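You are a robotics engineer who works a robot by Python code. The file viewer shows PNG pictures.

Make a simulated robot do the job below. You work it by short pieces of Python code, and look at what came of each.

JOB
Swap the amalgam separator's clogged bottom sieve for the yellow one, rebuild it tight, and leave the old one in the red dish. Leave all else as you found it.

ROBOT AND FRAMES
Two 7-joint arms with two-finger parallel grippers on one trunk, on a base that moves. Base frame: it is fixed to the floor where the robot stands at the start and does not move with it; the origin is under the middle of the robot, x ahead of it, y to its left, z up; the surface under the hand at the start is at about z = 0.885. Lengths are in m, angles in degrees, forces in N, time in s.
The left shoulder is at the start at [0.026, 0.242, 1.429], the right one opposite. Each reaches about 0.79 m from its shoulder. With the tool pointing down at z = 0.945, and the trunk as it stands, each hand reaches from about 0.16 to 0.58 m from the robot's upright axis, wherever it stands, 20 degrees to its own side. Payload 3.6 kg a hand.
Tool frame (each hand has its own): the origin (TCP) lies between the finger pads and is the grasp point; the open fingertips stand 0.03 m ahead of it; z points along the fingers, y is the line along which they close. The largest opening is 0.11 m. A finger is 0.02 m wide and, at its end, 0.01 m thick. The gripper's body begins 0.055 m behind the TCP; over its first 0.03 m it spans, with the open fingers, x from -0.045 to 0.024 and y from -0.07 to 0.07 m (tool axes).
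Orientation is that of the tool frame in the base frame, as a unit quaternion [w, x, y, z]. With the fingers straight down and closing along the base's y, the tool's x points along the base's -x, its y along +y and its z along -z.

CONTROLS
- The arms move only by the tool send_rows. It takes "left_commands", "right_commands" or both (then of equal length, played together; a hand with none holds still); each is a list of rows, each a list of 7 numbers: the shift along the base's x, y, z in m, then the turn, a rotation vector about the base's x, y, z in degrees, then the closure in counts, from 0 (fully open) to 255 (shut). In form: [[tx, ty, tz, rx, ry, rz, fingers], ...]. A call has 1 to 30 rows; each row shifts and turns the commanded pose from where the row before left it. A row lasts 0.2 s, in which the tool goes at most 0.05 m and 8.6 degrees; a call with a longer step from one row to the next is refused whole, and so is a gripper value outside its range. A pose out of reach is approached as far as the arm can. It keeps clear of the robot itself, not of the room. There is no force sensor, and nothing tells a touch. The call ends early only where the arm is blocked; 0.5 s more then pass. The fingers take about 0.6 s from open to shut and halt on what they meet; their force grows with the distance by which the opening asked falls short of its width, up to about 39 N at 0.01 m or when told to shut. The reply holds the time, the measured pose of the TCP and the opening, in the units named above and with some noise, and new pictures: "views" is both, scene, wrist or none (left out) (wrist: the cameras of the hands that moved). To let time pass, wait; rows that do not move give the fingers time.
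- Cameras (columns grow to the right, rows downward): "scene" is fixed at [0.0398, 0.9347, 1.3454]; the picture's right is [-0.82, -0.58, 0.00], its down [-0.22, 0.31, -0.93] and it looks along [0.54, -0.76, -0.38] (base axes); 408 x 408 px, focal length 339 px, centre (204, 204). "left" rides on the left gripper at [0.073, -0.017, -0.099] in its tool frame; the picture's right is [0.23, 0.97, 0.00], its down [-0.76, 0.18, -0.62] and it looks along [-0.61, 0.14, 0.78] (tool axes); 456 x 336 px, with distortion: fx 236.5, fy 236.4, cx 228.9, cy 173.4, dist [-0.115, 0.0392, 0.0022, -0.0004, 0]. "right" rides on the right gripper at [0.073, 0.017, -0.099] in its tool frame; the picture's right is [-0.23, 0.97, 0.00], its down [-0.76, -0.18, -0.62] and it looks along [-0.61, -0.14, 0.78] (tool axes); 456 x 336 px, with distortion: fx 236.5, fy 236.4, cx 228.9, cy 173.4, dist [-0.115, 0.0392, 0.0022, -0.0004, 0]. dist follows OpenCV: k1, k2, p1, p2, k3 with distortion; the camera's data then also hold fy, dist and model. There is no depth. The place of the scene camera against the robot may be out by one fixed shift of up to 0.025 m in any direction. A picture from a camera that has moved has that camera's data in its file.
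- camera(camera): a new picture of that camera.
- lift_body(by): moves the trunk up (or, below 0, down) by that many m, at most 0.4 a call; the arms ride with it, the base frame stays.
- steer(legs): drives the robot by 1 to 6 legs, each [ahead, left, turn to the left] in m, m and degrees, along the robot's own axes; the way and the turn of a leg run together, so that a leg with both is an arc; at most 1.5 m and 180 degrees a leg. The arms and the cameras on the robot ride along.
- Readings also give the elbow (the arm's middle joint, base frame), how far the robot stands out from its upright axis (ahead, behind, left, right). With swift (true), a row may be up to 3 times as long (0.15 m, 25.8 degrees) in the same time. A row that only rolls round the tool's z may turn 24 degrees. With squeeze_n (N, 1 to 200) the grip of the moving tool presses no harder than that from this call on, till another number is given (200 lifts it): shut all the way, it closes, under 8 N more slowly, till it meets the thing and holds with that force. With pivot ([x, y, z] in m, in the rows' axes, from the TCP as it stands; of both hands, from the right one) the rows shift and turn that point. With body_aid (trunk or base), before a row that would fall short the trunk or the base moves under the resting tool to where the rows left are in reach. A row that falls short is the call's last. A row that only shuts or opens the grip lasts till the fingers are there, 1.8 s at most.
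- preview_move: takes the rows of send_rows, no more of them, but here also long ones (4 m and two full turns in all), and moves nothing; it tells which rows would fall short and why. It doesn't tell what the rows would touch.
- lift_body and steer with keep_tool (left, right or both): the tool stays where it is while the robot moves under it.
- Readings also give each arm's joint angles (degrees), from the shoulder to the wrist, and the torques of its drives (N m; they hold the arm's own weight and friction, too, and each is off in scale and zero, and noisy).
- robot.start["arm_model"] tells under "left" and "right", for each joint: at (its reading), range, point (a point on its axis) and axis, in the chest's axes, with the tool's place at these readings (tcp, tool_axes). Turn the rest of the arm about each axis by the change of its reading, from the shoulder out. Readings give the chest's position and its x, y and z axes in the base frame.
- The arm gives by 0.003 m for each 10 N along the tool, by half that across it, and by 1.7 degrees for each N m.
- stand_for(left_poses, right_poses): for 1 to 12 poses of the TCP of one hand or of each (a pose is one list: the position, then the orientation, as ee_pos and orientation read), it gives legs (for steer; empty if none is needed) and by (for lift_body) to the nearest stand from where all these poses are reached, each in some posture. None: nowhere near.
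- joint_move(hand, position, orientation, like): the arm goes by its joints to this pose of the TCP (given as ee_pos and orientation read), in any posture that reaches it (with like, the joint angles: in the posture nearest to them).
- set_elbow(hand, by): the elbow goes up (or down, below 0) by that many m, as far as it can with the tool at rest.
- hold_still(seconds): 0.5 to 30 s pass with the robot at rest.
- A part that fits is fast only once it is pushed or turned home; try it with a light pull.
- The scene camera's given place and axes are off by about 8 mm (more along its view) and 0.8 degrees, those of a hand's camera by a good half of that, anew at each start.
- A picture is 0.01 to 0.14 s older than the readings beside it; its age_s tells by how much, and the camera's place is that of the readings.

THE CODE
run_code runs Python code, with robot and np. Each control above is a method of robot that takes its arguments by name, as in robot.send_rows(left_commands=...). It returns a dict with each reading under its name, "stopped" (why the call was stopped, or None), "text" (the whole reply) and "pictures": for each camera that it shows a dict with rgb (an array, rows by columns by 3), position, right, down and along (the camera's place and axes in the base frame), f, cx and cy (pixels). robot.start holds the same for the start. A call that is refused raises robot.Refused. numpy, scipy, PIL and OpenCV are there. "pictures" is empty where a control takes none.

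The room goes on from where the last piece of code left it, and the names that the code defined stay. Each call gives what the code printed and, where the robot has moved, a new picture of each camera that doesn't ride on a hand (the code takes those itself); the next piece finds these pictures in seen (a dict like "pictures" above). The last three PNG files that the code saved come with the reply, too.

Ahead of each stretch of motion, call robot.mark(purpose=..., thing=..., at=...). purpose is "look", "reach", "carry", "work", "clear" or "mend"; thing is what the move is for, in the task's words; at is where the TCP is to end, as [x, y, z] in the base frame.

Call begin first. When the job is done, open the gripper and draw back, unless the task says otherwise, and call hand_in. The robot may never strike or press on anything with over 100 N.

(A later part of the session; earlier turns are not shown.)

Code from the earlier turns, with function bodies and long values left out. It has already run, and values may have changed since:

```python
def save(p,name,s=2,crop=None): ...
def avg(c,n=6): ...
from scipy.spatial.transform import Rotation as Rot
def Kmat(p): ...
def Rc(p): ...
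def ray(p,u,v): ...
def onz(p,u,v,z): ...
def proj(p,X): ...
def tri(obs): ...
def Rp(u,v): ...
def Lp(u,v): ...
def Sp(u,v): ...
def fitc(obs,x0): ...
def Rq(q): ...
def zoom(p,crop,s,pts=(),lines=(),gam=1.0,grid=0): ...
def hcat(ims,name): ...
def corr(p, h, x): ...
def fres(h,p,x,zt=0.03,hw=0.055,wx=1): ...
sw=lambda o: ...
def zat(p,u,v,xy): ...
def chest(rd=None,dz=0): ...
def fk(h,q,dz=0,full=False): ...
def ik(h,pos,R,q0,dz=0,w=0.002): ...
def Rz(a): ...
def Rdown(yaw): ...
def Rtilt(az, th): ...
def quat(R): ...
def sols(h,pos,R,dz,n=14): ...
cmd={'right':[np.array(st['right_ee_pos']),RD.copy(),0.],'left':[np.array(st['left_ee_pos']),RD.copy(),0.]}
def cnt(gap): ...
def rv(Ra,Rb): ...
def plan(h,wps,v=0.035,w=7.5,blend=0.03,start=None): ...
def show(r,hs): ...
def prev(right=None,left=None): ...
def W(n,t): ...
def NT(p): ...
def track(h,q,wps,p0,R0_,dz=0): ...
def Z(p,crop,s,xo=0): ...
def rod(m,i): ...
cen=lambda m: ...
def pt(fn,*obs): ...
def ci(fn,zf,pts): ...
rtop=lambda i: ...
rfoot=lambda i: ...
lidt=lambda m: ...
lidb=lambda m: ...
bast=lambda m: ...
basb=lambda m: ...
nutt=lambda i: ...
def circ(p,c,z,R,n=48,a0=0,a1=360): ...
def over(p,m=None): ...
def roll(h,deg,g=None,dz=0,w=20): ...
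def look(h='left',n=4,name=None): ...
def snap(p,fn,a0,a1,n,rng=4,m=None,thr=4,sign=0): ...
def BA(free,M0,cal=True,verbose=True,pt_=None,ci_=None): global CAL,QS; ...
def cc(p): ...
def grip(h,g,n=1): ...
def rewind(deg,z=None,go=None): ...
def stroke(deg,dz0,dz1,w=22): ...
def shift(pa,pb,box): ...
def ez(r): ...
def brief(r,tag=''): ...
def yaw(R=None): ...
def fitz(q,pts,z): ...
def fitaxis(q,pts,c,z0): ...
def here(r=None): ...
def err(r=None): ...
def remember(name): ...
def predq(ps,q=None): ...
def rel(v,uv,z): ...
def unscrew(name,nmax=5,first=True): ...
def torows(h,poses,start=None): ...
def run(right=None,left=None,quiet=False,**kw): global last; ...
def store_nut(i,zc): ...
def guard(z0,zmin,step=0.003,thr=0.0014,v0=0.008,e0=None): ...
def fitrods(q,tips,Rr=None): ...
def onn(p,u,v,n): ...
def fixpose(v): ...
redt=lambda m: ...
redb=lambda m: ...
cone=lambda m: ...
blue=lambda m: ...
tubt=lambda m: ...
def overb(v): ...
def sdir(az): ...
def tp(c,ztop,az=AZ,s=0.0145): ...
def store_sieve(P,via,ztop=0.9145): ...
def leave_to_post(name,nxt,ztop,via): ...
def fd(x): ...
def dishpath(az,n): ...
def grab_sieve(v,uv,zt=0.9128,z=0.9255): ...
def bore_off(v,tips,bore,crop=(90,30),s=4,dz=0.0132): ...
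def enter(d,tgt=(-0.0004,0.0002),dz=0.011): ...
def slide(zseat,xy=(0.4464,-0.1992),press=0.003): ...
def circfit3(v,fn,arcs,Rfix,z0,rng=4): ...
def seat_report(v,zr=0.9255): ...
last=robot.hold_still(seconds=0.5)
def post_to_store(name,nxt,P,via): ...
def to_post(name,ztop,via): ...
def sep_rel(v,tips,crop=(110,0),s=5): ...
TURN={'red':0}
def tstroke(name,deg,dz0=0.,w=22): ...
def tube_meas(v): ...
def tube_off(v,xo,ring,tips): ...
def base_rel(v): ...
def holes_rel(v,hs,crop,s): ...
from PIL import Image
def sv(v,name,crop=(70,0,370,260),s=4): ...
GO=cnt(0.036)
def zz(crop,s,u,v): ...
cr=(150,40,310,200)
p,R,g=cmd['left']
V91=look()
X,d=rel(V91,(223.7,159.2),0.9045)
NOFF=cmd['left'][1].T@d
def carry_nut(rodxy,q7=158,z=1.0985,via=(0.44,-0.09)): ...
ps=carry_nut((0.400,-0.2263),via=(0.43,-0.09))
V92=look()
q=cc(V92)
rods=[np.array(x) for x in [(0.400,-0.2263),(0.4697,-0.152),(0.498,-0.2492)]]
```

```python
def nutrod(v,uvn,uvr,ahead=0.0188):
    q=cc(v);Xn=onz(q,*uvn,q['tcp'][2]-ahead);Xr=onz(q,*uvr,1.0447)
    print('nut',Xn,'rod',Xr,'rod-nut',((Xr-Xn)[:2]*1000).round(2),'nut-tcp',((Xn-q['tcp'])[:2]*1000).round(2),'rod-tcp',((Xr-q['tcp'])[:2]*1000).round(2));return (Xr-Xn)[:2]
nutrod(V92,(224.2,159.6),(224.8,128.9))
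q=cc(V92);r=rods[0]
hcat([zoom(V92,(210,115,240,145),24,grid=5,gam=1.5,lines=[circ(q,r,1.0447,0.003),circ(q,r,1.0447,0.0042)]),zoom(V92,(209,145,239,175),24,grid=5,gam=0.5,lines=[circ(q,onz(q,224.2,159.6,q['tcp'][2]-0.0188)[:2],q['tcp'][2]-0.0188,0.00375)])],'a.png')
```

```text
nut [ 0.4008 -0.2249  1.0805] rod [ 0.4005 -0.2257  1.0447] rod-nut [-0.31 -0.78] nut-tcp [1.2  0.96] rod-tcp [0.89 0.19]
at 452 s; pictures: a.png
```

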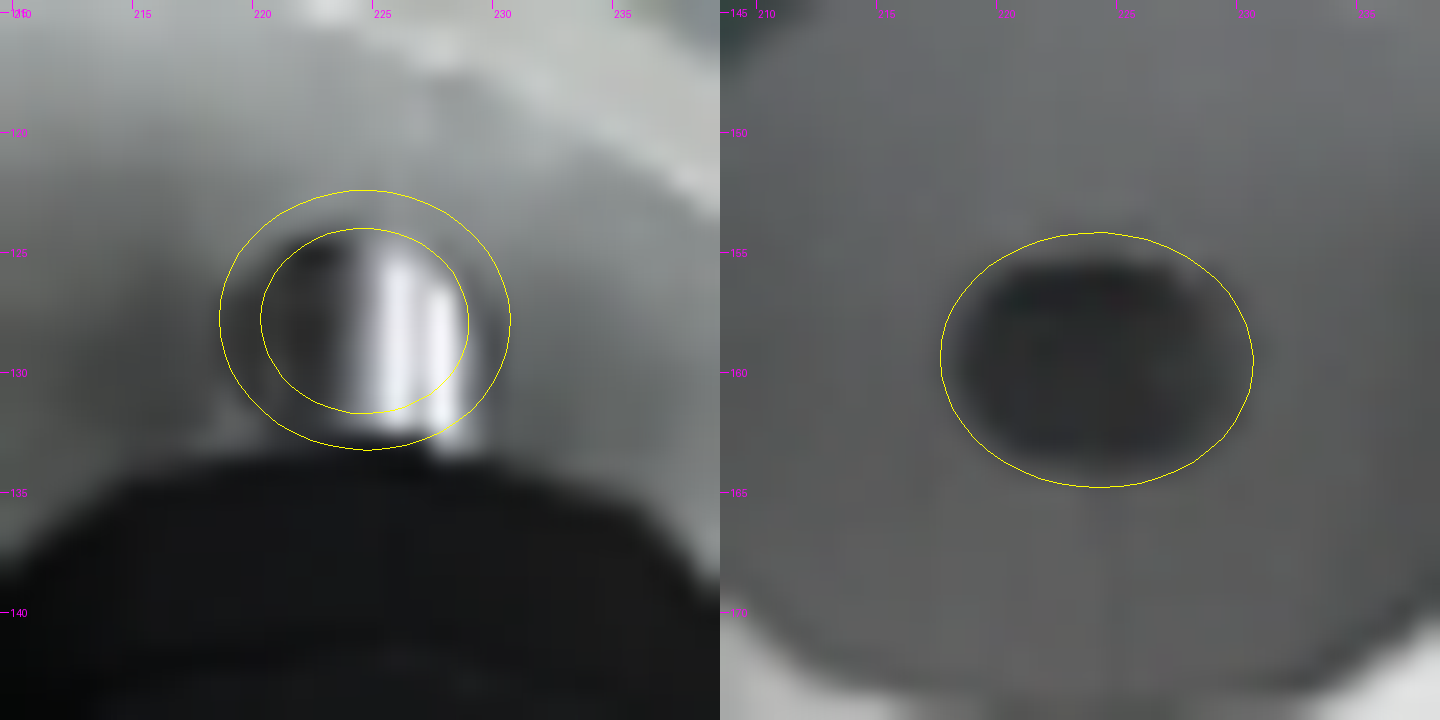

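```python
robot.mark(purpose='carry',thing='first black nut',at=[0.399,-0.2269,1.081])
p=cmd['left'][0]
run(left=plan('left',[(p+[-0.0005,-0.0009,-0.003],None,None,0.003)]),quiet=True);brief(last)
print(guard(1.0955,1.0785,0.003,thr=0.0016,e0=0.0003))
V93=look();zoom(V93,(170,100,280,210),8,grid=10,gam=0.6).save('a.png')
```

```text
t 452.5 pos [0.3972, -0.2265, 1.0953] err [-1.2  1.2 -0.2] gap 0.0224 q7 158.2 tq [12.66, -0.89, 6.21, 2.7, -0.13, 0.09, 0.09]
g t 453.1 pos [0.3983, -0.2276, 1.0925] err [-0.1  0.1 -0. ] gap 0.0224 q7 157.8 tq [12.82, -1.51, 5.68, 3.0, -0.1, 0.04, 0.16]
g t 453.7 pos [0.3992, -0.2274, 1.0893] err [ 0.8  0.3 -0.2] gap 0.0224 q7 157.5 tq [13.05, -1.1, 6.28, 3.4, 0.14, 0.27, 0.1]
g t 454.3 pos [0.3984, -0.2274, 1.0862] err [-0.   0.3 -0.3] gap 0.0224 q7 157.2 tq [12.36, -2.71, 5.83, 3.17, 0.13, 0.47, 0.15]
g t 454.8 pos [0.3985, -0.2278, 1.0847] err [ 0.1 -0.1  1.2] gap 0.0224 q7 156.8 tq [12.64, -1.47, 6.0, 3.28, -0.04, 0.26, 0.19]
g t 455.3 pos [0.3998, -0.2259, 1.0818] err [1.4 1.8 1.3] gap 0.0224 q7 156.6 tq [12.24, -2.3, 5.59, 3.43, 0.19, 0.3, 0.2]
g t 455.7 pos [0.3983, -0.2266, 1.0789] err [-0.1  1.1  0.7] gap 0.0224 q7 156.4 tq [10.82, -2.22, 4.94, 3.2, 0.16, 0.56, 0.08]
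False
at 456 s; pictures: scene, a.png
```

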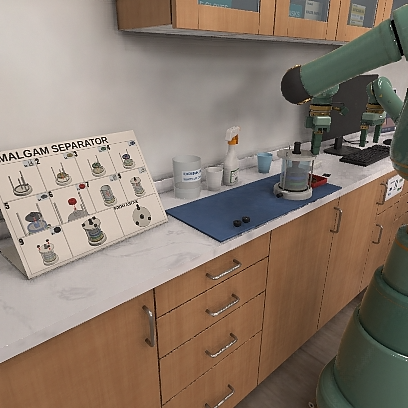

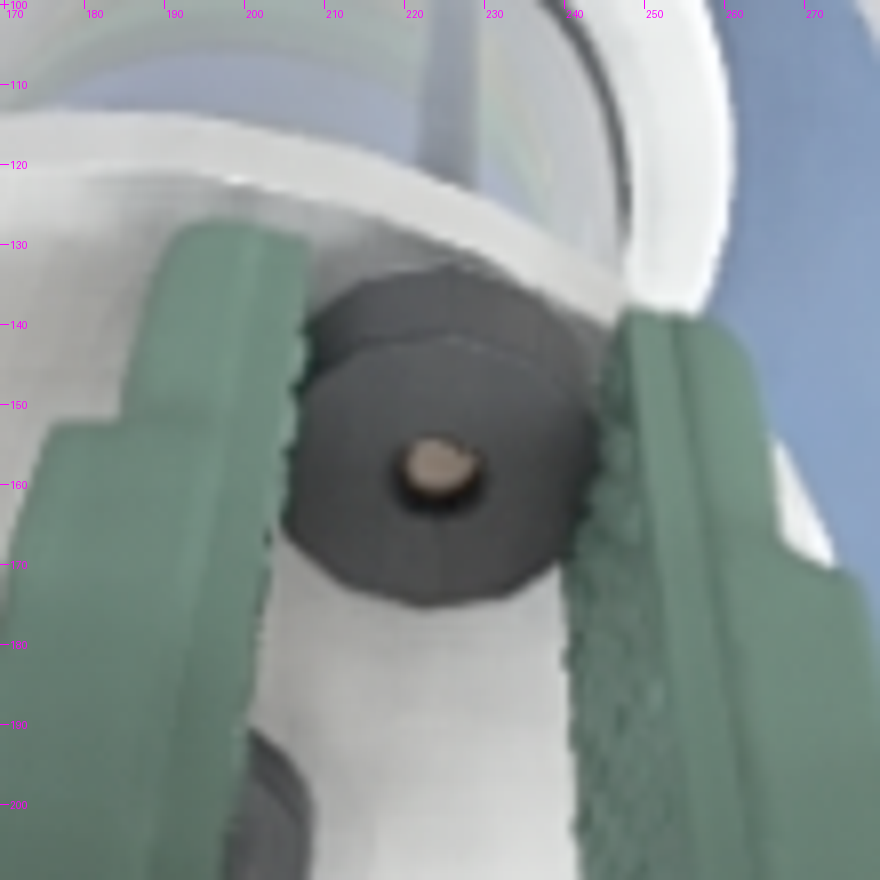

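```python
def cstroke(deg,off,dz0=0.,w=22):
    p,R,g=cmd['left'];N=int(np.ceil(abs(deg)/w));o=R@np.array([off[0],off[1],0]);c=p+o;out=[]
    for k in range(1,N+1):
        Rk=Rot.from_rotvec(-R[:,2]*np.radians(-deg*k/N)).as_matrix()
        out.append((c-Rk@o+[0,0,dz0*min(1,k/4)-deg/360*0.001*k/N],Rk@R,g))
    return out,c
ps,c0=cstroke(315,(-0.0011,0.0),dz0=-0.0005)
print(c0);prev(left=ps)
robot.mark(purpose='work',thing='first black nut',at=[float(x) for x in ps[-1][0]])
TURN['n0']=0
r=run(left=ps,quiet=True);TURN['n0']+=315;brief(r,'n0')
V94=look();zoom(V94,(170,100,280,210),8,grid=10,gam=0.6).save('a.png')
```

```text
[ 0.3993 -0.2271  1.0782]
15 rows: every row is in reach
n0 t 459.2 pos [0.3998, -0.2281, 1.0787] err [0.7 0.1 1.9] gap 0.0224 q7 -156.9 tq [9.68, -2.13, 3.39, 3.65, 0.36, 0.25, 0.08]
at 459 s; pictures: scene, a.png
```

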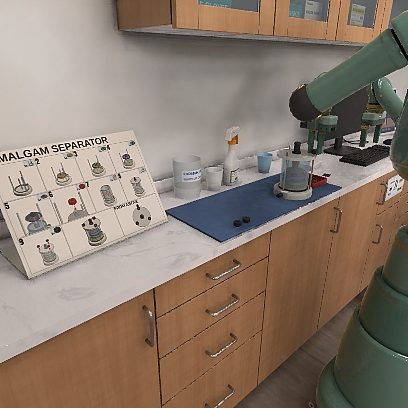

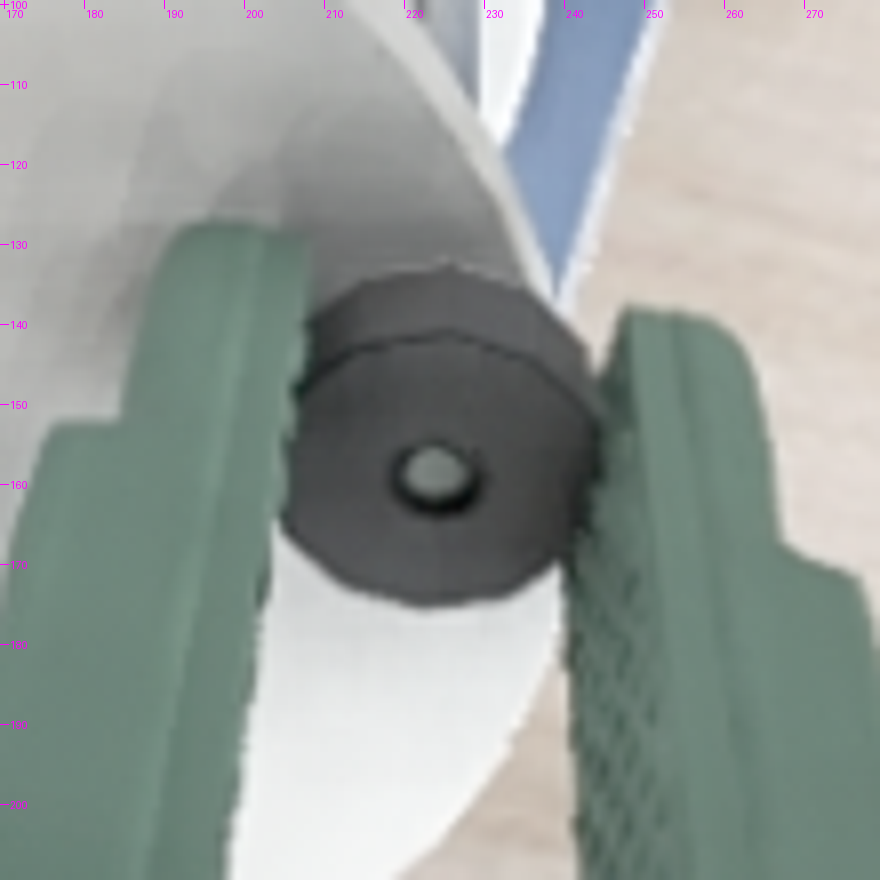

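```python
def rew(deg,c,z):
    p,R,g=cmd['left'];N=int(np.ceil(abs(deg)/23.6));p0=np.r_[p[:2],z];p1=np.r_[c[:2],z]
    ps=[(p0,R,g)] if abs(z-p[2])>0.0012 else []
    if not ps: p0=p
    ps.append((p0,R,GO))
    ps+=[(p0+(p1-p0)*k/N,Rot.from_rotvec(-R[:,2]*np.radians(deg*k/N)).as_matrix()@R,GO) for k in range(1,N+1)]
    ps+=[ps[-1],(p1,ps[-1][1],255)]
    return ps
robot.mark(purpose='work',thing='first black nut',at=[0.3993,-0.2271,1.0775])
run(left=rew(320,c0,1.0783),quiet=True);brief(last,'regrip')
V95=look()
tstroke('n0',328)
V96=look()
hcat([zoom(v,(190,120,260,190),9,grid=10,gam=0.6,pts=[(224.3,157.3)]) for v in (V95,V96)],'a.png')
```

```text
regrip t 463.5 pos [0.4007, -0.2279, 1.0787] err [ 1.4 -0.8  0.4] gap 0.0222 q7 161.4 tq [12.78, -1.16, 5.94, 2.93, 0.14, -0.11, 0.11]
n0  643 lag -0.5 t 467.1 pos [0.4005, -0.2284, 1.0772] err [ 1.2 -1.3 -0.2] gap 0.0219 q7 -165.7 tq [11.67, -0.74, 4.97, 4.73, 0.37, -0.23, 0.1]
at 467 s; pictures: scene, a.png
```

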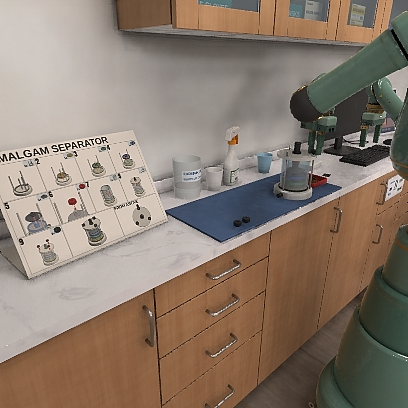

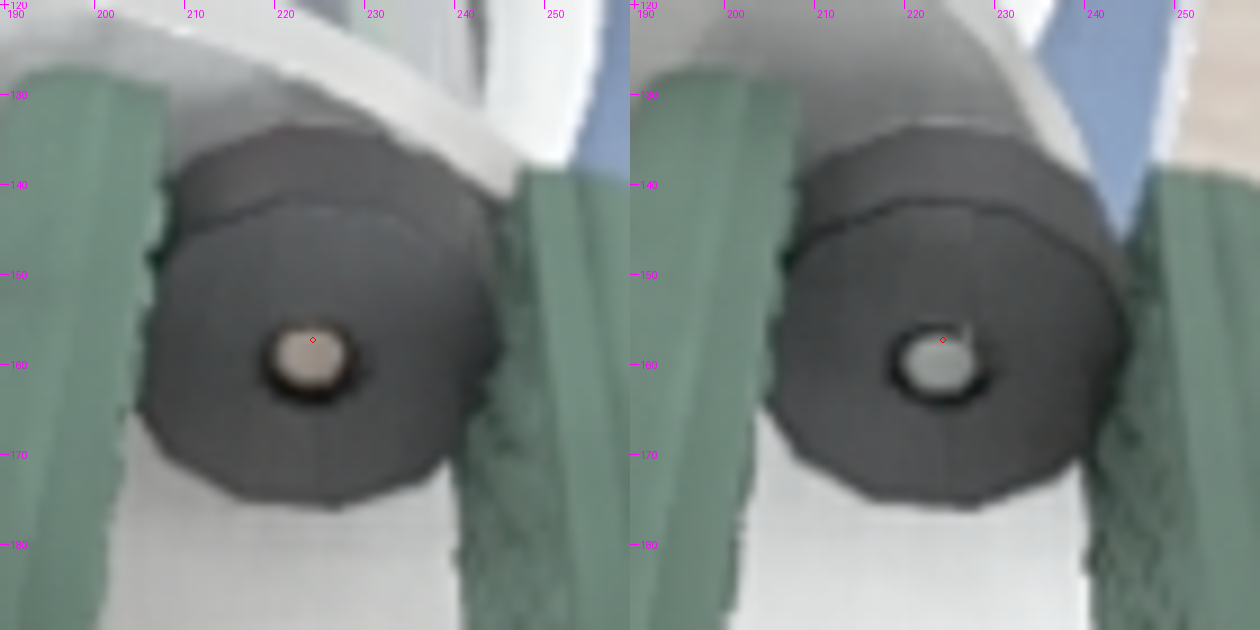

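```python
c0=np.array([0.4003,-0.2276])
run(left=rew(330,c0,1.078),quiet=True);brief(last,'regrip')
V97=look()
tstroke('n0',330)
run(left=rew(330,c0,1.078),quiet=True);brief(last,'regrip')
tstroke('n0',330)
V98=look()
hcat([zoom(v,(190,120,260,190),9,grid=10,gam=0.6,pts=[(224.3,157.3)]) for v in (V97,V98)],'a.png')
```

```text
regrip t 471.3 pos [0.399, -0.2273, 1.0776] err [-1.3  0.3 -0.4] gap 0.0238 q7 163.0 tq [12.57, -0.55, 5.97, 3.03, -0.14, -0.06, 0.09]
n0  973 lag -0.2 t 474.9 pos [0.3994, -0.2272, 1.0777] err [-0.9  0.4  0.6] gap 0.0238 q7 -165.8 tq [12.82, -2.12, 5.31, 3.75, -0.25, 0.0, 0.12]
regrip t 478.9 pos [0.3998, -0.2284, 1.0787] err [-0.5 -0.8  0.7] gap 0.0235 q7 163.0 tq [13.71, -0.83, 6.77, 3.04, -0.35, 0.01, 0.09]
n0 1303 lag -0.4 t 482.4 pos [0.4006, -0.2275, 1.0778] err [0.3 0.1 0.7] gap 0.0235 q7 -165.8 tq [12.62, -1.79, 5.16, 3.63, -0.32, -0.11, 0.09]
at 482 s; pictures: scene, a.png
```

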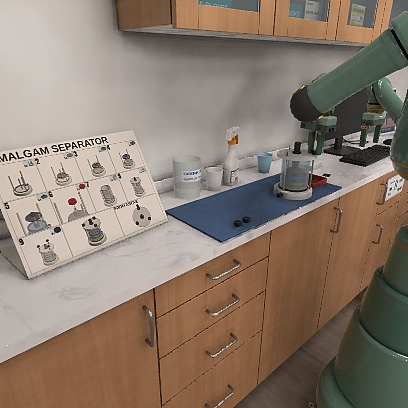

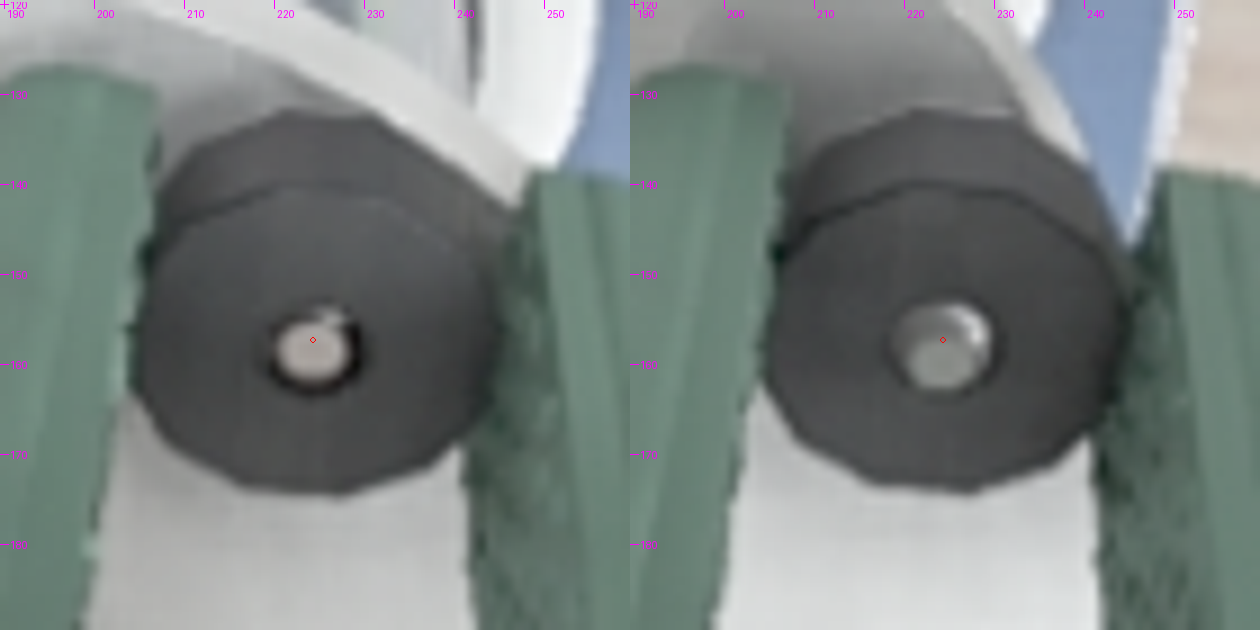

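```python
S=avg('scene')
Sr=S['rgb'] if isinstance(S,dict) else S
im=Image.fromarray(np.clip(Sr,0,255).astype(np.uint8)).crop((0,125,175,285)).resize((175*7,160*7),Image.LANCZOS);im.save('a.png')
```

```text
at 482 s; pictures: a.png
```

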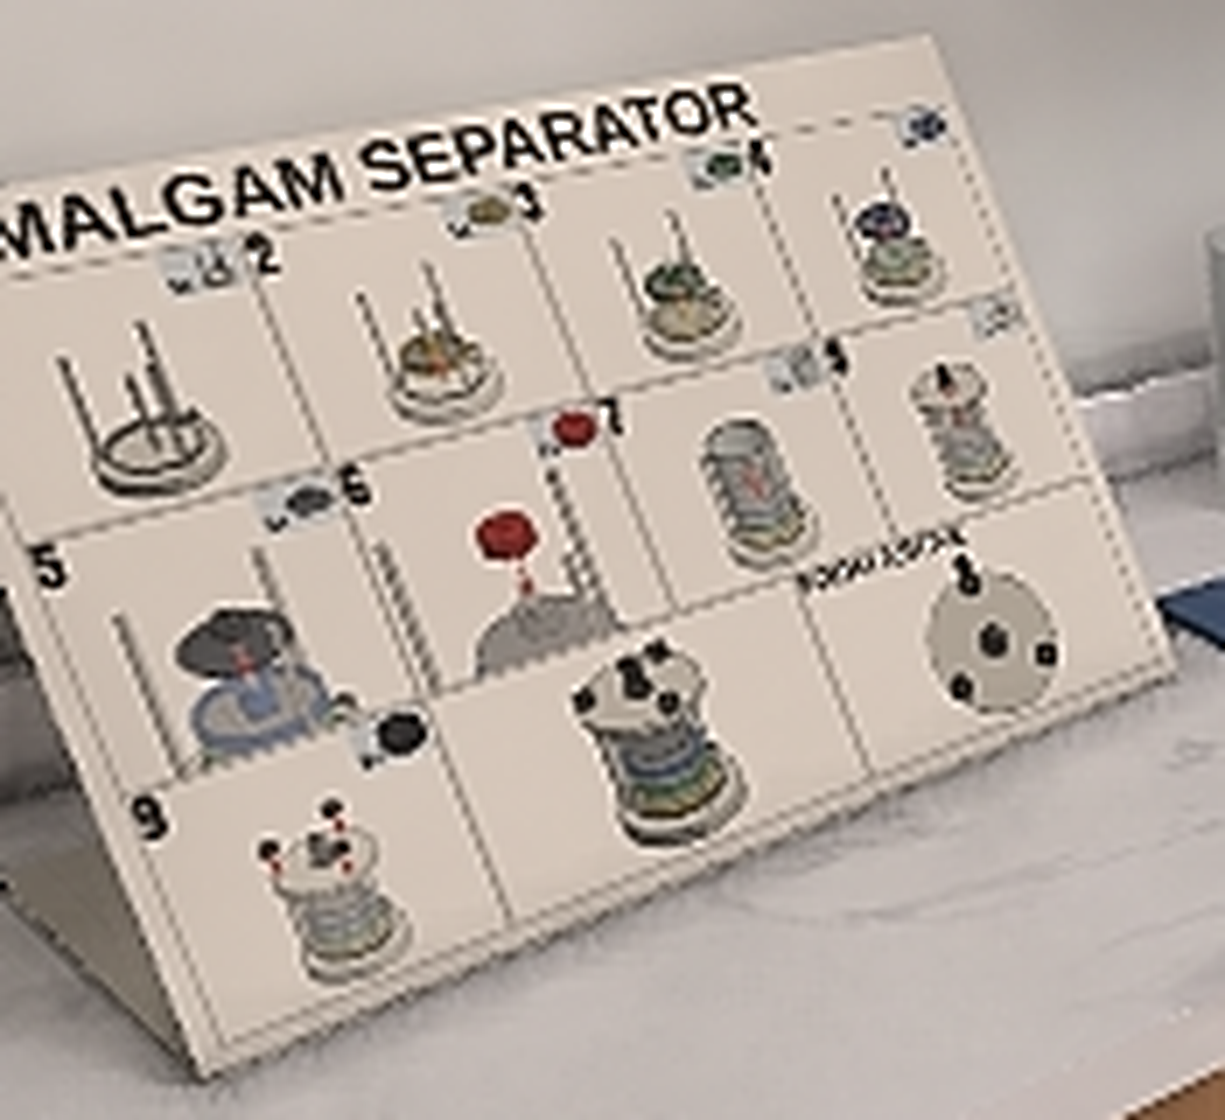

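```python
def fetch(xy,via=(0.44,-0.09),yawf=-103.3):
    p,R,g=cmd['left'];dy=(yawf-yaw())%360
    ps=plan('left',[(np.r_[p[:2],1.122],('yaw',dy*0.1),None,0.02),((via[0],via[1],1.118),('yaw',dy*0.36),None),((xy[0],xy[1],0.975),('yaw',dy*0.54),None),((xy[0],xy[1],0.946),None,None,0.02)],w=8.3,start=(p,R,GO))
    print('dy',dy,len(ps),predq(ps));return [(p,R,GO)],ps
o,ps=fetch((0.4748,0.1091),via=(0.43,-0.09))
robot.mark(purpose='clear',thing='first black nut',at=[0.4003,-0.2276,1.122])
run(left=o,quiet=True);brief(last)
robot.mark(purpose='reach',thing='second black nut',at=[0.4746,0.1091,0.9238])
run(left=ps+[ps[-1]],quiet=True);brief(last)
V99=look();zoom(V99,(150,40,310,200),6,grid=20).save('a.png')
```

```text
dy 187.00799114745485 24 (array([ 37.,  54., -67.,  84.,  83., -76., -39.]), np.float64(0.0))
 t 483.1 pos [0.4009, -0.2271, 1.0779] err [0.6 0.5 0.8] gap 0.0354 q7 -165.8 tq [12.69, -1.34, 5.38, 4.24, 0.03, 0.02, 0.15]
 t 488.4 pos [0.4741, 0.1103, 0.9449] err [-0.7  1.2 -1.1] gap 0.0354 q7 -38.8 tq [9.02, 7.76, 4.75, 2.98, -0.13, 0.08, 0.17]
at 488 s; pictures: scene, a.png
```

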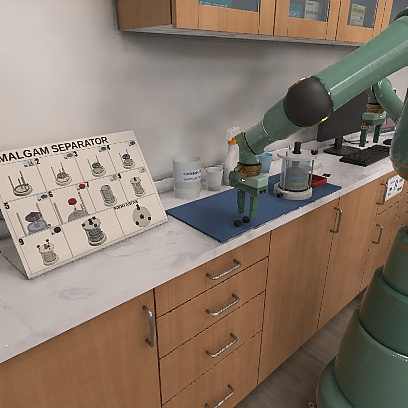

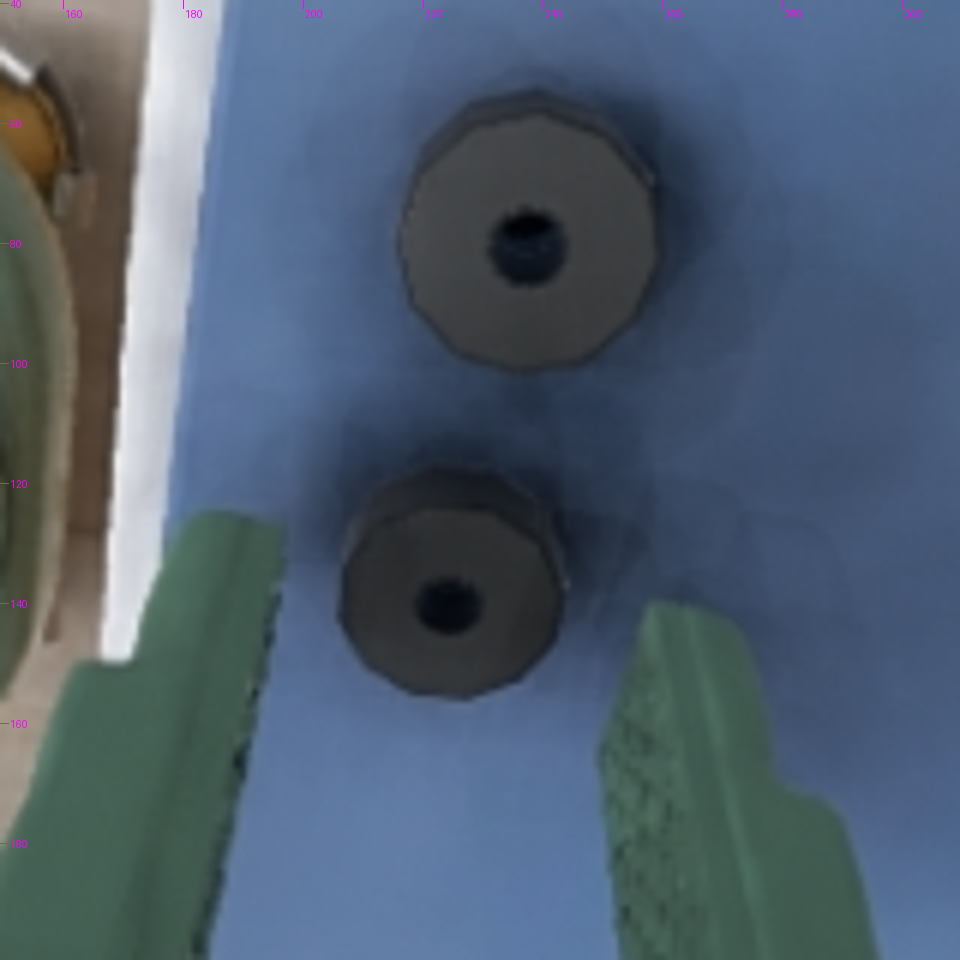

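```python
X,d=rel(V99,zz(cr,6,449,606),0.9045);print(X,d,rel(V99,zz(cr,6,528,246),0.9045))
tg=np.r_[cmd['left'][0][:2]+d[:2]+[-0.0001,-0.0006],0.9246];print(tg)
robot.mark(purpose='reach',thing='second black nut',at=[float(x) for x in tg])
ps=plan('left',[(tg,None,None,0.008)])
run(left=ps+[(tg,ps[-1][1],255)],quiet=True);brief(last)
V100=look();zoom(V100,(170,100,280,210),8,grid=10,gam=0.6,pts=[(224.3,157.3)]).save('a.png')
```

```text
[0.4737 0.1089 0.9045] [-0.0004 -0.0014 -0.0404] (array([0.4816, 0.1476, 0.9045]), array([ 0.0075,  0.0373, -0.0404]))
[0.4743 0.107  0.9246]
 t 489.9 pos [0.4748, 0.1071, 0.9245] err [ 0.5  0.  -0.1] gap 0.0238 q7 -40.7 tq [9.52, 7.69, 4.99, 2.66, -0.04, 0.05, 0.1]
at 490 s; pictures: scene, a.png
```

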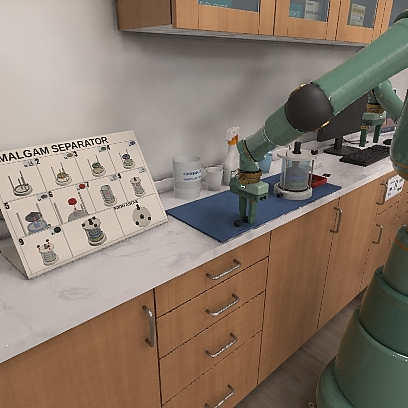

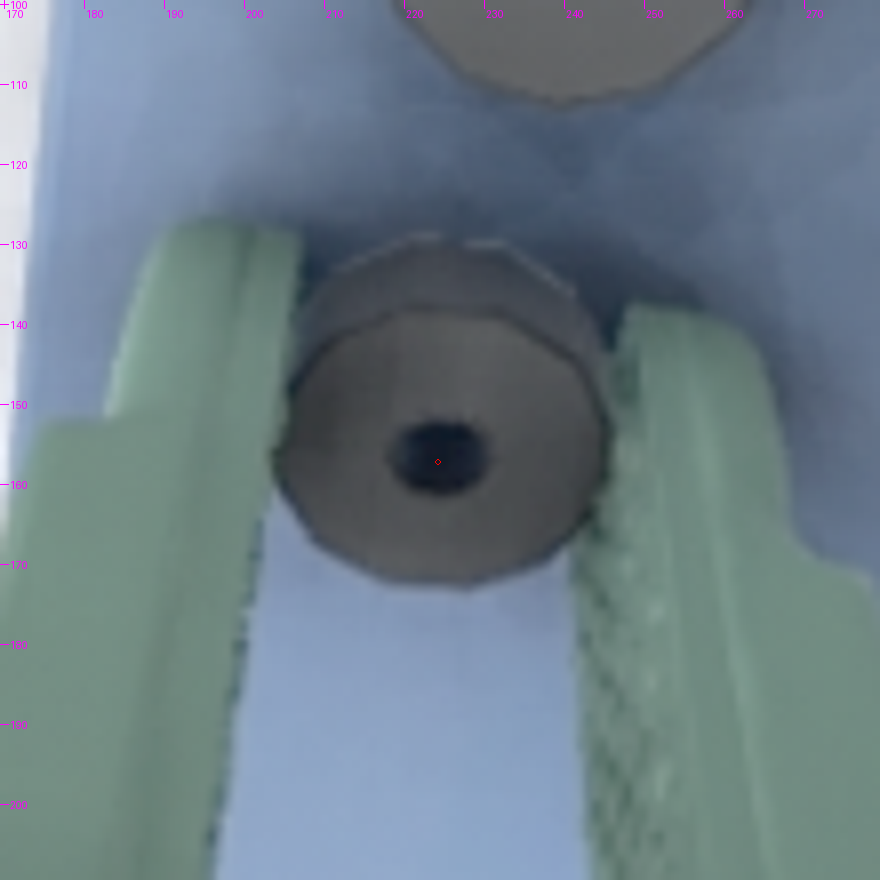

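```python
X,d=rel(V100,(224.5,156.5),0.9048);print(X,d)
NOFF=cmd['left'][1].T@d;print('nut off tool',NOFF)
def carry_nut(rodxy,q7=160,z=1.0985,via=(0.44,-0.09),f=(0.05,0.55,0.35,0.05),zv=1.115,zo=0.022):
    y0=yaw();best=None
    for dy in range(100,240,2):
        p0=cmd['left'][0]
        Rf=Rdown(y0+dy);o=Rf@NOFF
        tgt=np.r_[np.array(rodxy)-o[:2],z]
        ps=plan('left',[(p0+[0,0,0.03],('yaw',dy*f[0]),None,0.015),((via[0],via[1],zv),('yaw',dy*f[1]),None),(tgt+[0,0,zo],('yaw',dy*f[2]),None),(tgt,('yaw',dy*f[3]),None,0.012)],w=8.2)
        q,e=predq(ps)
        if best is None or abs(q[6]-q7)<best[0]: best=(abs(q[6]-q7),dy,ps,q,e,tgt)
        if q[6]>q7: break
    print('dy',best[1],'rows',len(best[2]),best[3],best[4],best[5]);return best[2]
ps=carry_nut((0.4697,-0.1528),via=(0.470,-0.075),f=(0.07,0.65,0.22,0.06),zv=1.108,zo=0.016)
robot.mark(purpose='carry',thing='second black nut',at=[0.4697,-0.1528,1.08])
run(left=ps+[ps[-1]],quiet=True);brief(last)
V101=look();q=cc(V101);r=rods[1]
hcat([zoom(V101,(100,60,340,300),3,gam=0.8,pts=[proj(q,[np.r_[r,z]])[0] for r in rods for z in (1.060,1.0447)]),zoom(V101,(195,110,255,170),12,grid=5,gam=0.8,lines=[circ(q,rods[1],1.0447,0.003)])],'a.png')
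```

```text
[0.4749 0.1073 0.9048] [ 0.0001  0.0002 -0.0197]
nut off tool [0.0002 0.     0.0197]
dy 152 rows 20 [  66.   29.  -81.   93.  102. -107.  159.] 0.0 [ 0.4698 -0.1527  1.0985]
 t 494.5 pos [0.4693, -0.1532, 1.0997] err [-0.5 -0.5  1.2] gap 0.0238 q7 158.7 tq [13.4, 0.01, 6.25, 2.6, -0.05, 0.08, 0.07]
at 495 s; pictures: scene, a.png
```

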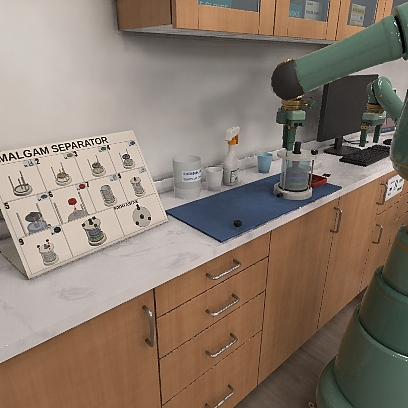

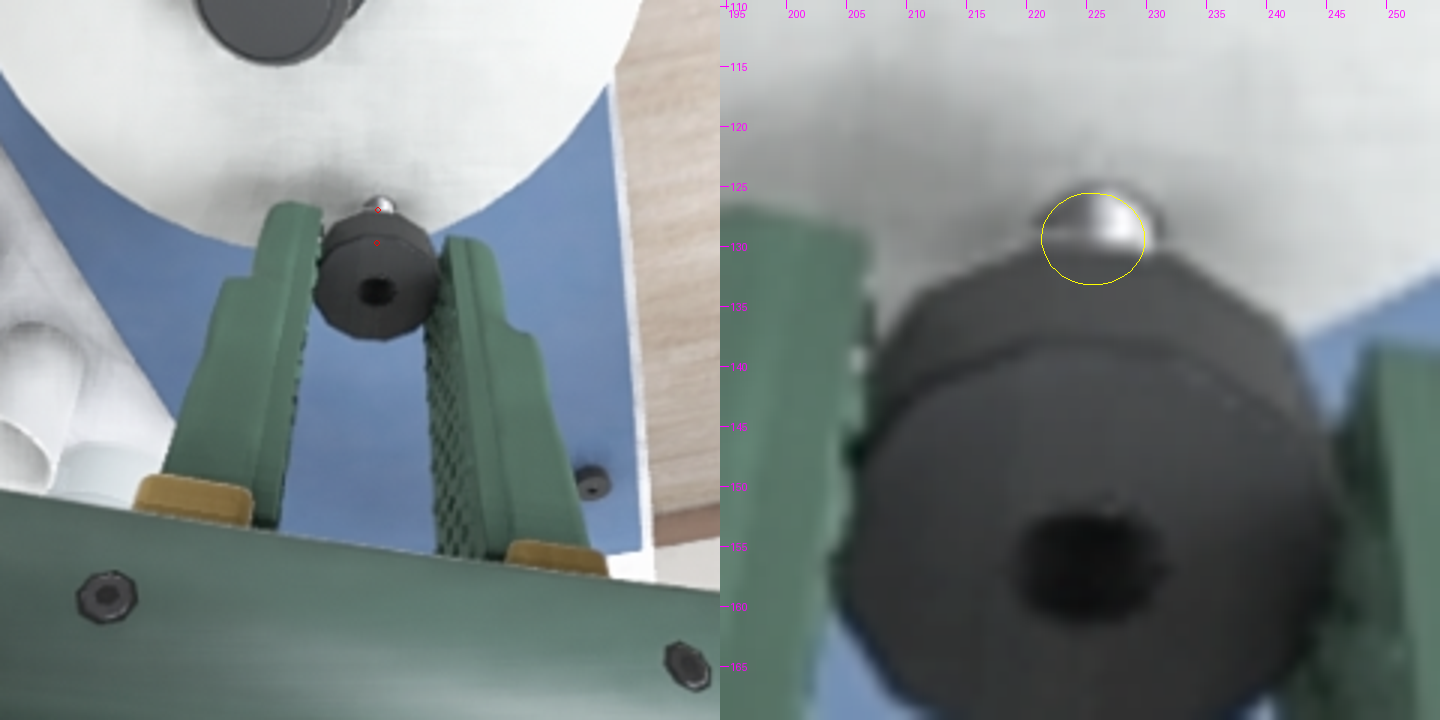

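```python
dd=nutrod(V101,(225.0,156.6),(226.2,129.3),ahead=0.0197)
assert np.linalg.norm(dd)<0.003
p=cmd['left'][0]
robot.mark(purpose='carry',thing='second black nut',at=[float(p[0]+dd[0]*0.8),float(p[1]+dd[1]*0.8),1.08])
run(left=plan('left',[(p+[dd[0]*0.8,dd[1]*0.8,-0.003],None,None,0.003),(np.r_[p[:2]+dd*0.8,1.0895],None,None,0.003)]),quiet=True);brief(last)
if err()[2]<0.002:
    run(left=plan('left',[(np.r_[p[:2]+dd*0.8,1.0785],None,None,0.003)]),quiet=True);brief(last)
V102=look();zoom(V102,(170,100,280,210),8,grid=10,gam=0.6,pts=[(224.3,157.3)]).save('a.png')
```

```text
nut [ 0.469 -0.153  1.08 ] rod [ 0.4693 -0.1519  1.0447] rod-nut [0.27 1.13] nut-tcp [-0.3   0.16] rod-tcp [-0.03  1.29]
 t 495.6 pos [0.4703, -0.1515, 1.0894] err [ 0.3  0.3 -0.1] gap 0.0238 q7 157.6 tq [13.25, 0.0, 5.94, 2.56, 0.0, 0.05, 0.1]
 t 496.7 pos [0.4699, -0.1505, 1.0807] err [-0.1  1.3  2.2] gap 0.0235 q7 156.3 tq [11.98, 0.34, 4.28, 2.87, 0.18, -0.06, 0.2]
at 497 s; pictures: scene, a.png
```

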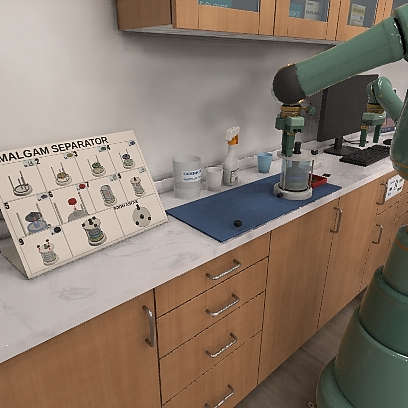

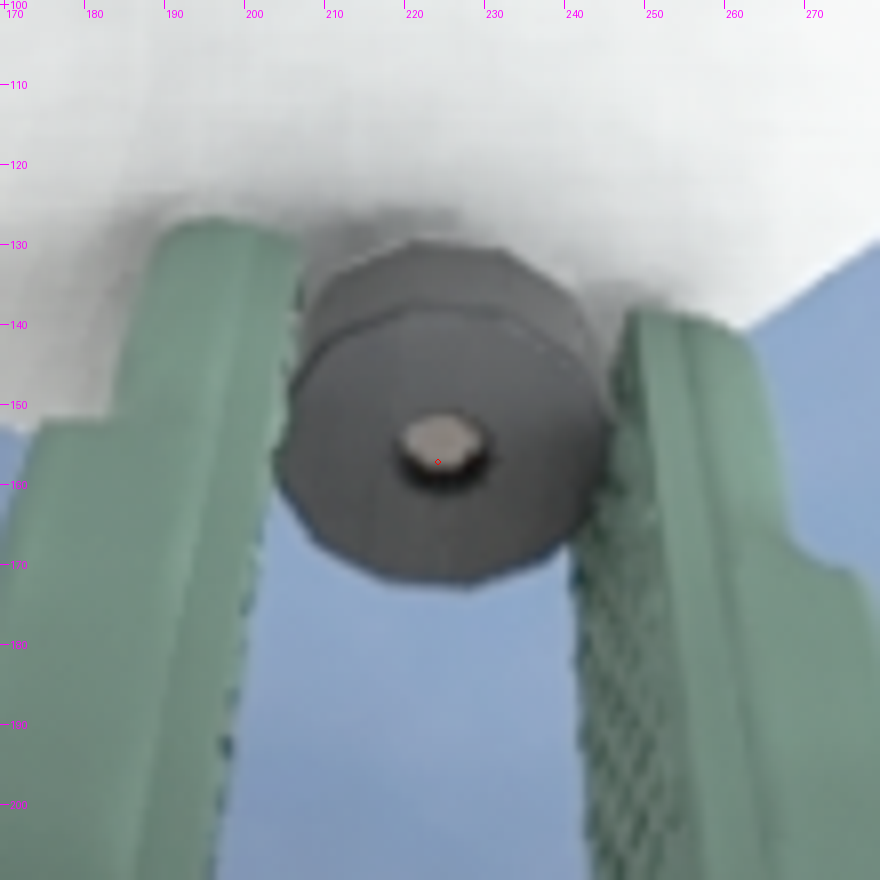

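```python
c1=cmd['left'][0][:2].copy();print(c1)
robot.mark(purpose='work',thing='second black nut',at=[float(c1[0]),float(c1[1]),1.0775])
TURN['n1']=0
tstroke('n1',320)
V103=look()
hcat([zoom(v,(190,120,260,190),9,grid=10,gam=0.6,pts=[(224.3,157.3)]) for v in (V102,V103)],'a.png')
```

```text
[ 0.47   -0.1518]
n1  320 lag 0.1 t 500.2 pos [0.4699, -0.1512, 1.079] err [-0.1  0.6  1.4] gap 0.0235 q7 -161.7 tq [11.93, -0.46, 4.83, 3.24, 0.1, 0.18, 0.09]
at 500 s; pictures: scene, a.png
```

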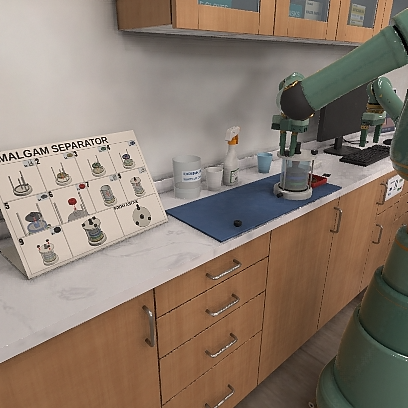

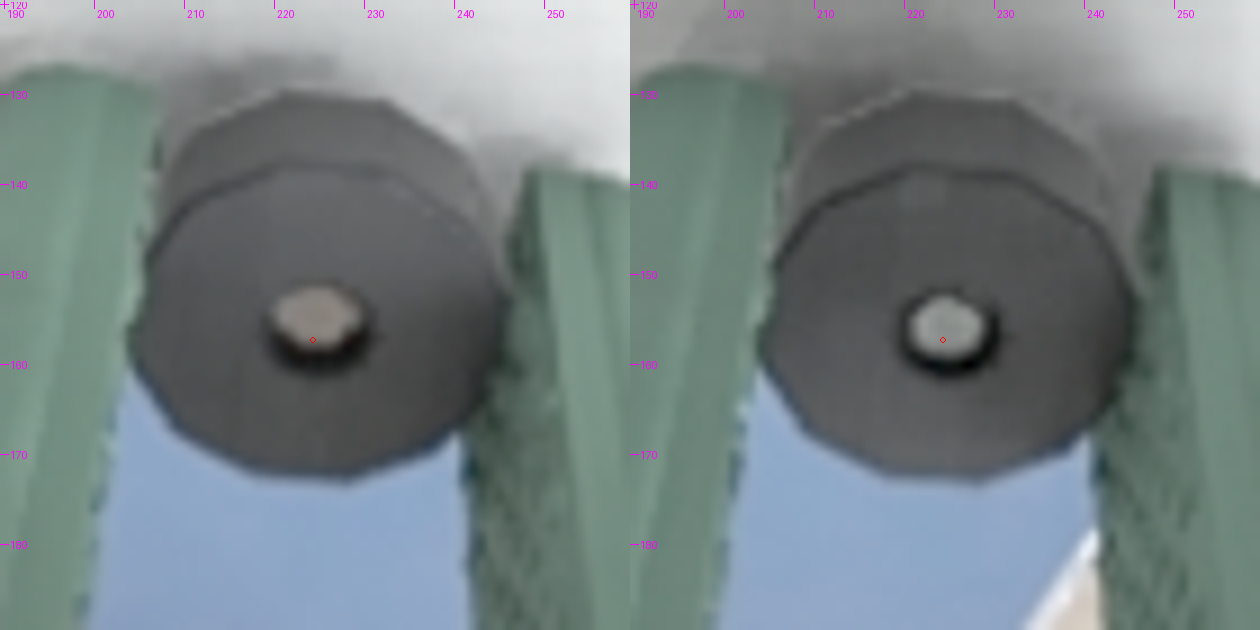

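```python
c1=np.array([0.4699,-0.1515])
def rundown(name,c,first):
    for rw,st in (first,(330,330),(330,330)):
        run(left=rew(rw,c,1.078),quiet=True);brief(last,'regrip')
        assert 0.020<last['left_finger_gap']<0.026
        r,lag=tstroke(name,st)
        if r['left_joint torques'][6]<-0.1 or abs(err()[2])>0.003: print('check');break
rundown('n1',c1,(327,330))
V104=look()
hcat([zoom(v,(190,120,260,190),9,grid=10,gam=0.6,pts=[(224.3,157.3)]) for v in (V98,V104)],'a.png')
```

```text
regrip t 504.5 pos [0.4706, -0.1508, 1.0781] err [0.7 0.7 0.1] gap 0.0236 q7 163.2 tq [12.38, 1.42, 5.41, 2.95, 0.01, -0.15, 0.08]
n1  650 lag -0.3 t 508.0 pos [0.4716, -0.1512, 1.0772] err [1.7 0.3 0.1] gap 0.0236 q7 -165.5 tq [14.52, 0.13, 5.69, 3.65, -0.17, -0.29, 0.1]
regrip t 512.3 pos [0.4707, -0.1513, 1.0789] err [0.8 0.2 0.9] gap 0.0221 q7 163.7 tq [13.66, -0.28, 5.41, 2.93, 0.29, 0.03, 0.11]
n1  980 lag -0.3 t 515.8 pos [0.4697, -0.1517, 1.077] err [-0.2 -0.2 -0.1] gap 0.0222 q7 -165.6 tq [13.99, -0.22, 6.02, 3.94, -0.22, -0.02, 0.1]
regrip t 520.0 pos [0.4691, -0.1512, 1.0778] err [-0.8  0.3 -0.2] gap 0.023 q7 163.5 tq [12.94, 0.09, 5.76, 2.98, 0.16, 0.02, 0.1]
n1 1310 lag -0.5 t 523.5 pos [0.469, -0.1517, 1.0771] err [-0.9 -0.2 -0. ] gap 0.023 q7 -165.3 tq [14.21, -0.47, 5.83, 3.85, -0.2, 0.1, 0.1]
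at 523 s; pictures: scene, a.png
```

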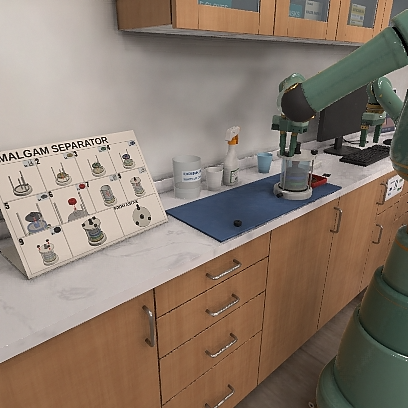

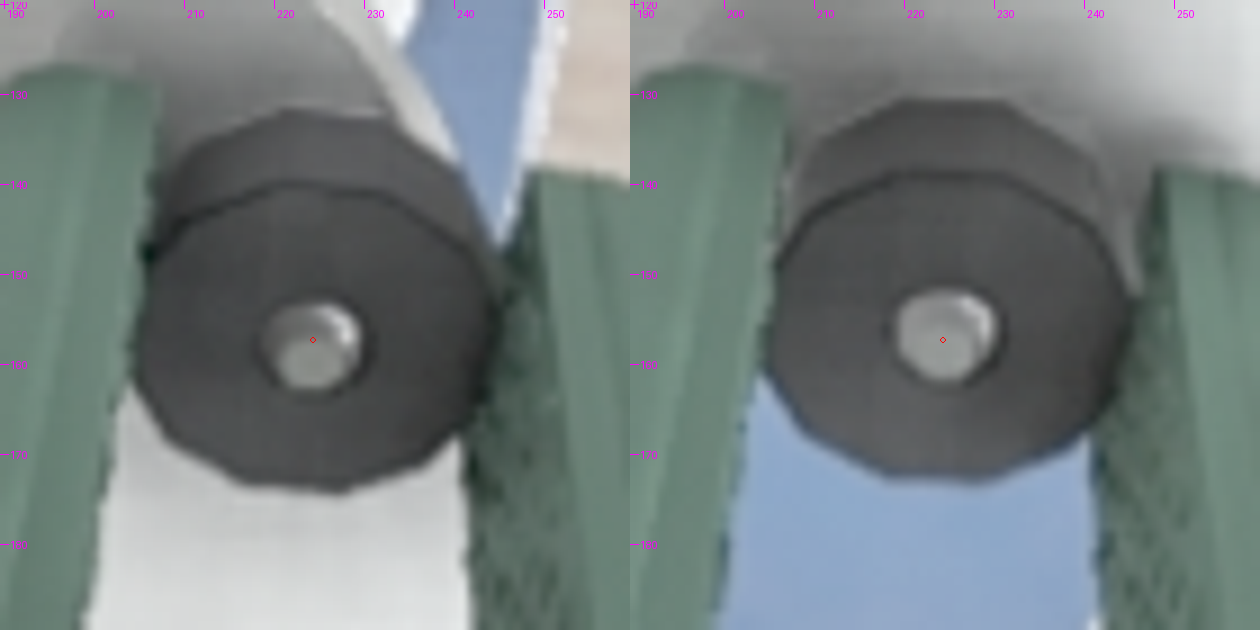

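```python
def fetch(xy,via,f=(0.1,0.36,0.54),zu=1.122,zv=1.118,yawf=-103.3):
    p,R,g=cmd['left'];dy=(yawf-yaw())%360
    ps=plan('left',[(np.r_[p[:2],zu],('yaw',dy*f[0]),None,0.02),((via[0],via[1],zv),('yaw',dy*f[1]),None),((xy[0],xy[1],0.975),('yaw',dy*f[2]),None),((xy[0],xy[1],0.946),None,None,0.02)],w=8.3,start=(p,R,GO))
    print('dy',dy,len(ps),predq(ps));return [(p,R,GO)],ps
o,ps=fetch((0.4822,0.1462),via=(0.472,-0.07),f=(0.1,0.22,0.68),zu=1.108,zv=1.108)
robot.mark(purpose='clear',thing='second black nut',at=[0.4699,-0.1515,1.108])
run(left=o,quiet=True);brief(last)
robot.mark(purpose='reach',thing='third black nut',at=[0.4822,0.1462,0.9238])
run(left=ps+[ps[-1]],quiet=True);brief(last)
V105=look();zoom(V105,(150,40,310,200),6,grid=20).save('a.png')
```

```text
dy 171.00799114745473 23 (array([ 32.,  56., -58.,  80.,  84., -77., -47.]), np.float64(0.0))
 t 524.0 pos [0.4702, -0.1509, 1.078] err [0.3 0.6 0.9] gap 0.0354 q7 -165.4 tq [13.36, 0.05, 5.35, 3.48, 0.0, 0.03, 0.16]
 t 529.1 pos [0.4806, 0.1472, 0.9463] err [-1.6  1.   0.3] gap 0.0354 q7 -47.1 tq [8.64, 8.66, 4.78, 2.8, -0.11, 0.07, 0.15]
at 529 s; pictures: scene, a.png
```

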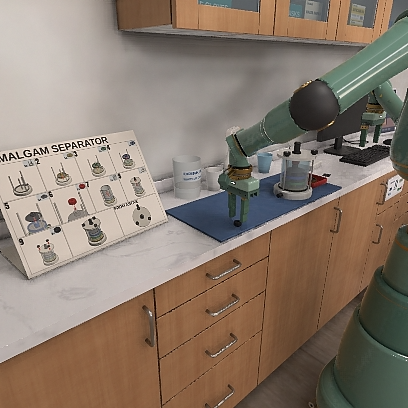

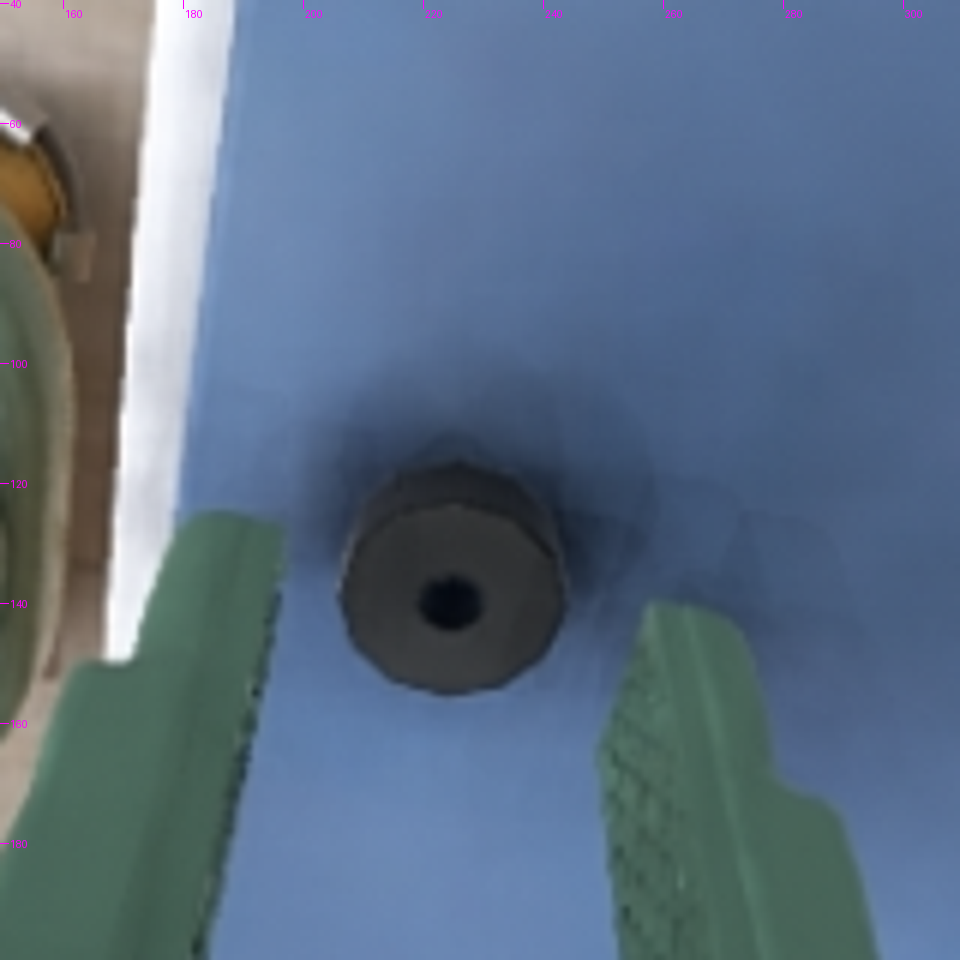

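```python
X,d=rel(V105,zz(cr,6,450,602),0.9052);print(X,d)
tg=np.r_[cmd['left'][0][:2]+d[:2]+[-0.0002,-0.0002],0.9246];print(tg)
robot.mark(purpose='reach',thing='third black nut',at=[float(x) for x in tg])
ps=plan('left',[(tg,None,None,0.008)])
run(left=ps+[(tg,ps[-1][1],255)],quiet=True);brief(last)
V106=look();zoom(V106,(170,100,280,210),8,grid=10,gam=0.6,pts=[(224.3,157.3)]).save('a.png')
```

```text
[0.4803 0.1456 0.9052] [-0.0003 -0.0016 -0.0411]
[0.4817 0.1444 0.9246]
 t 530.6 pos [0.4804, 0.1454, 0.9244] err [-1.3  1.  -0.2] gap 0.0221 q7 -49.3 tq [9.39, 8.39, 4.84, 2.9, -0.07, -0.03, 0.13]
at 531 s; pictures: scene, a.png
```

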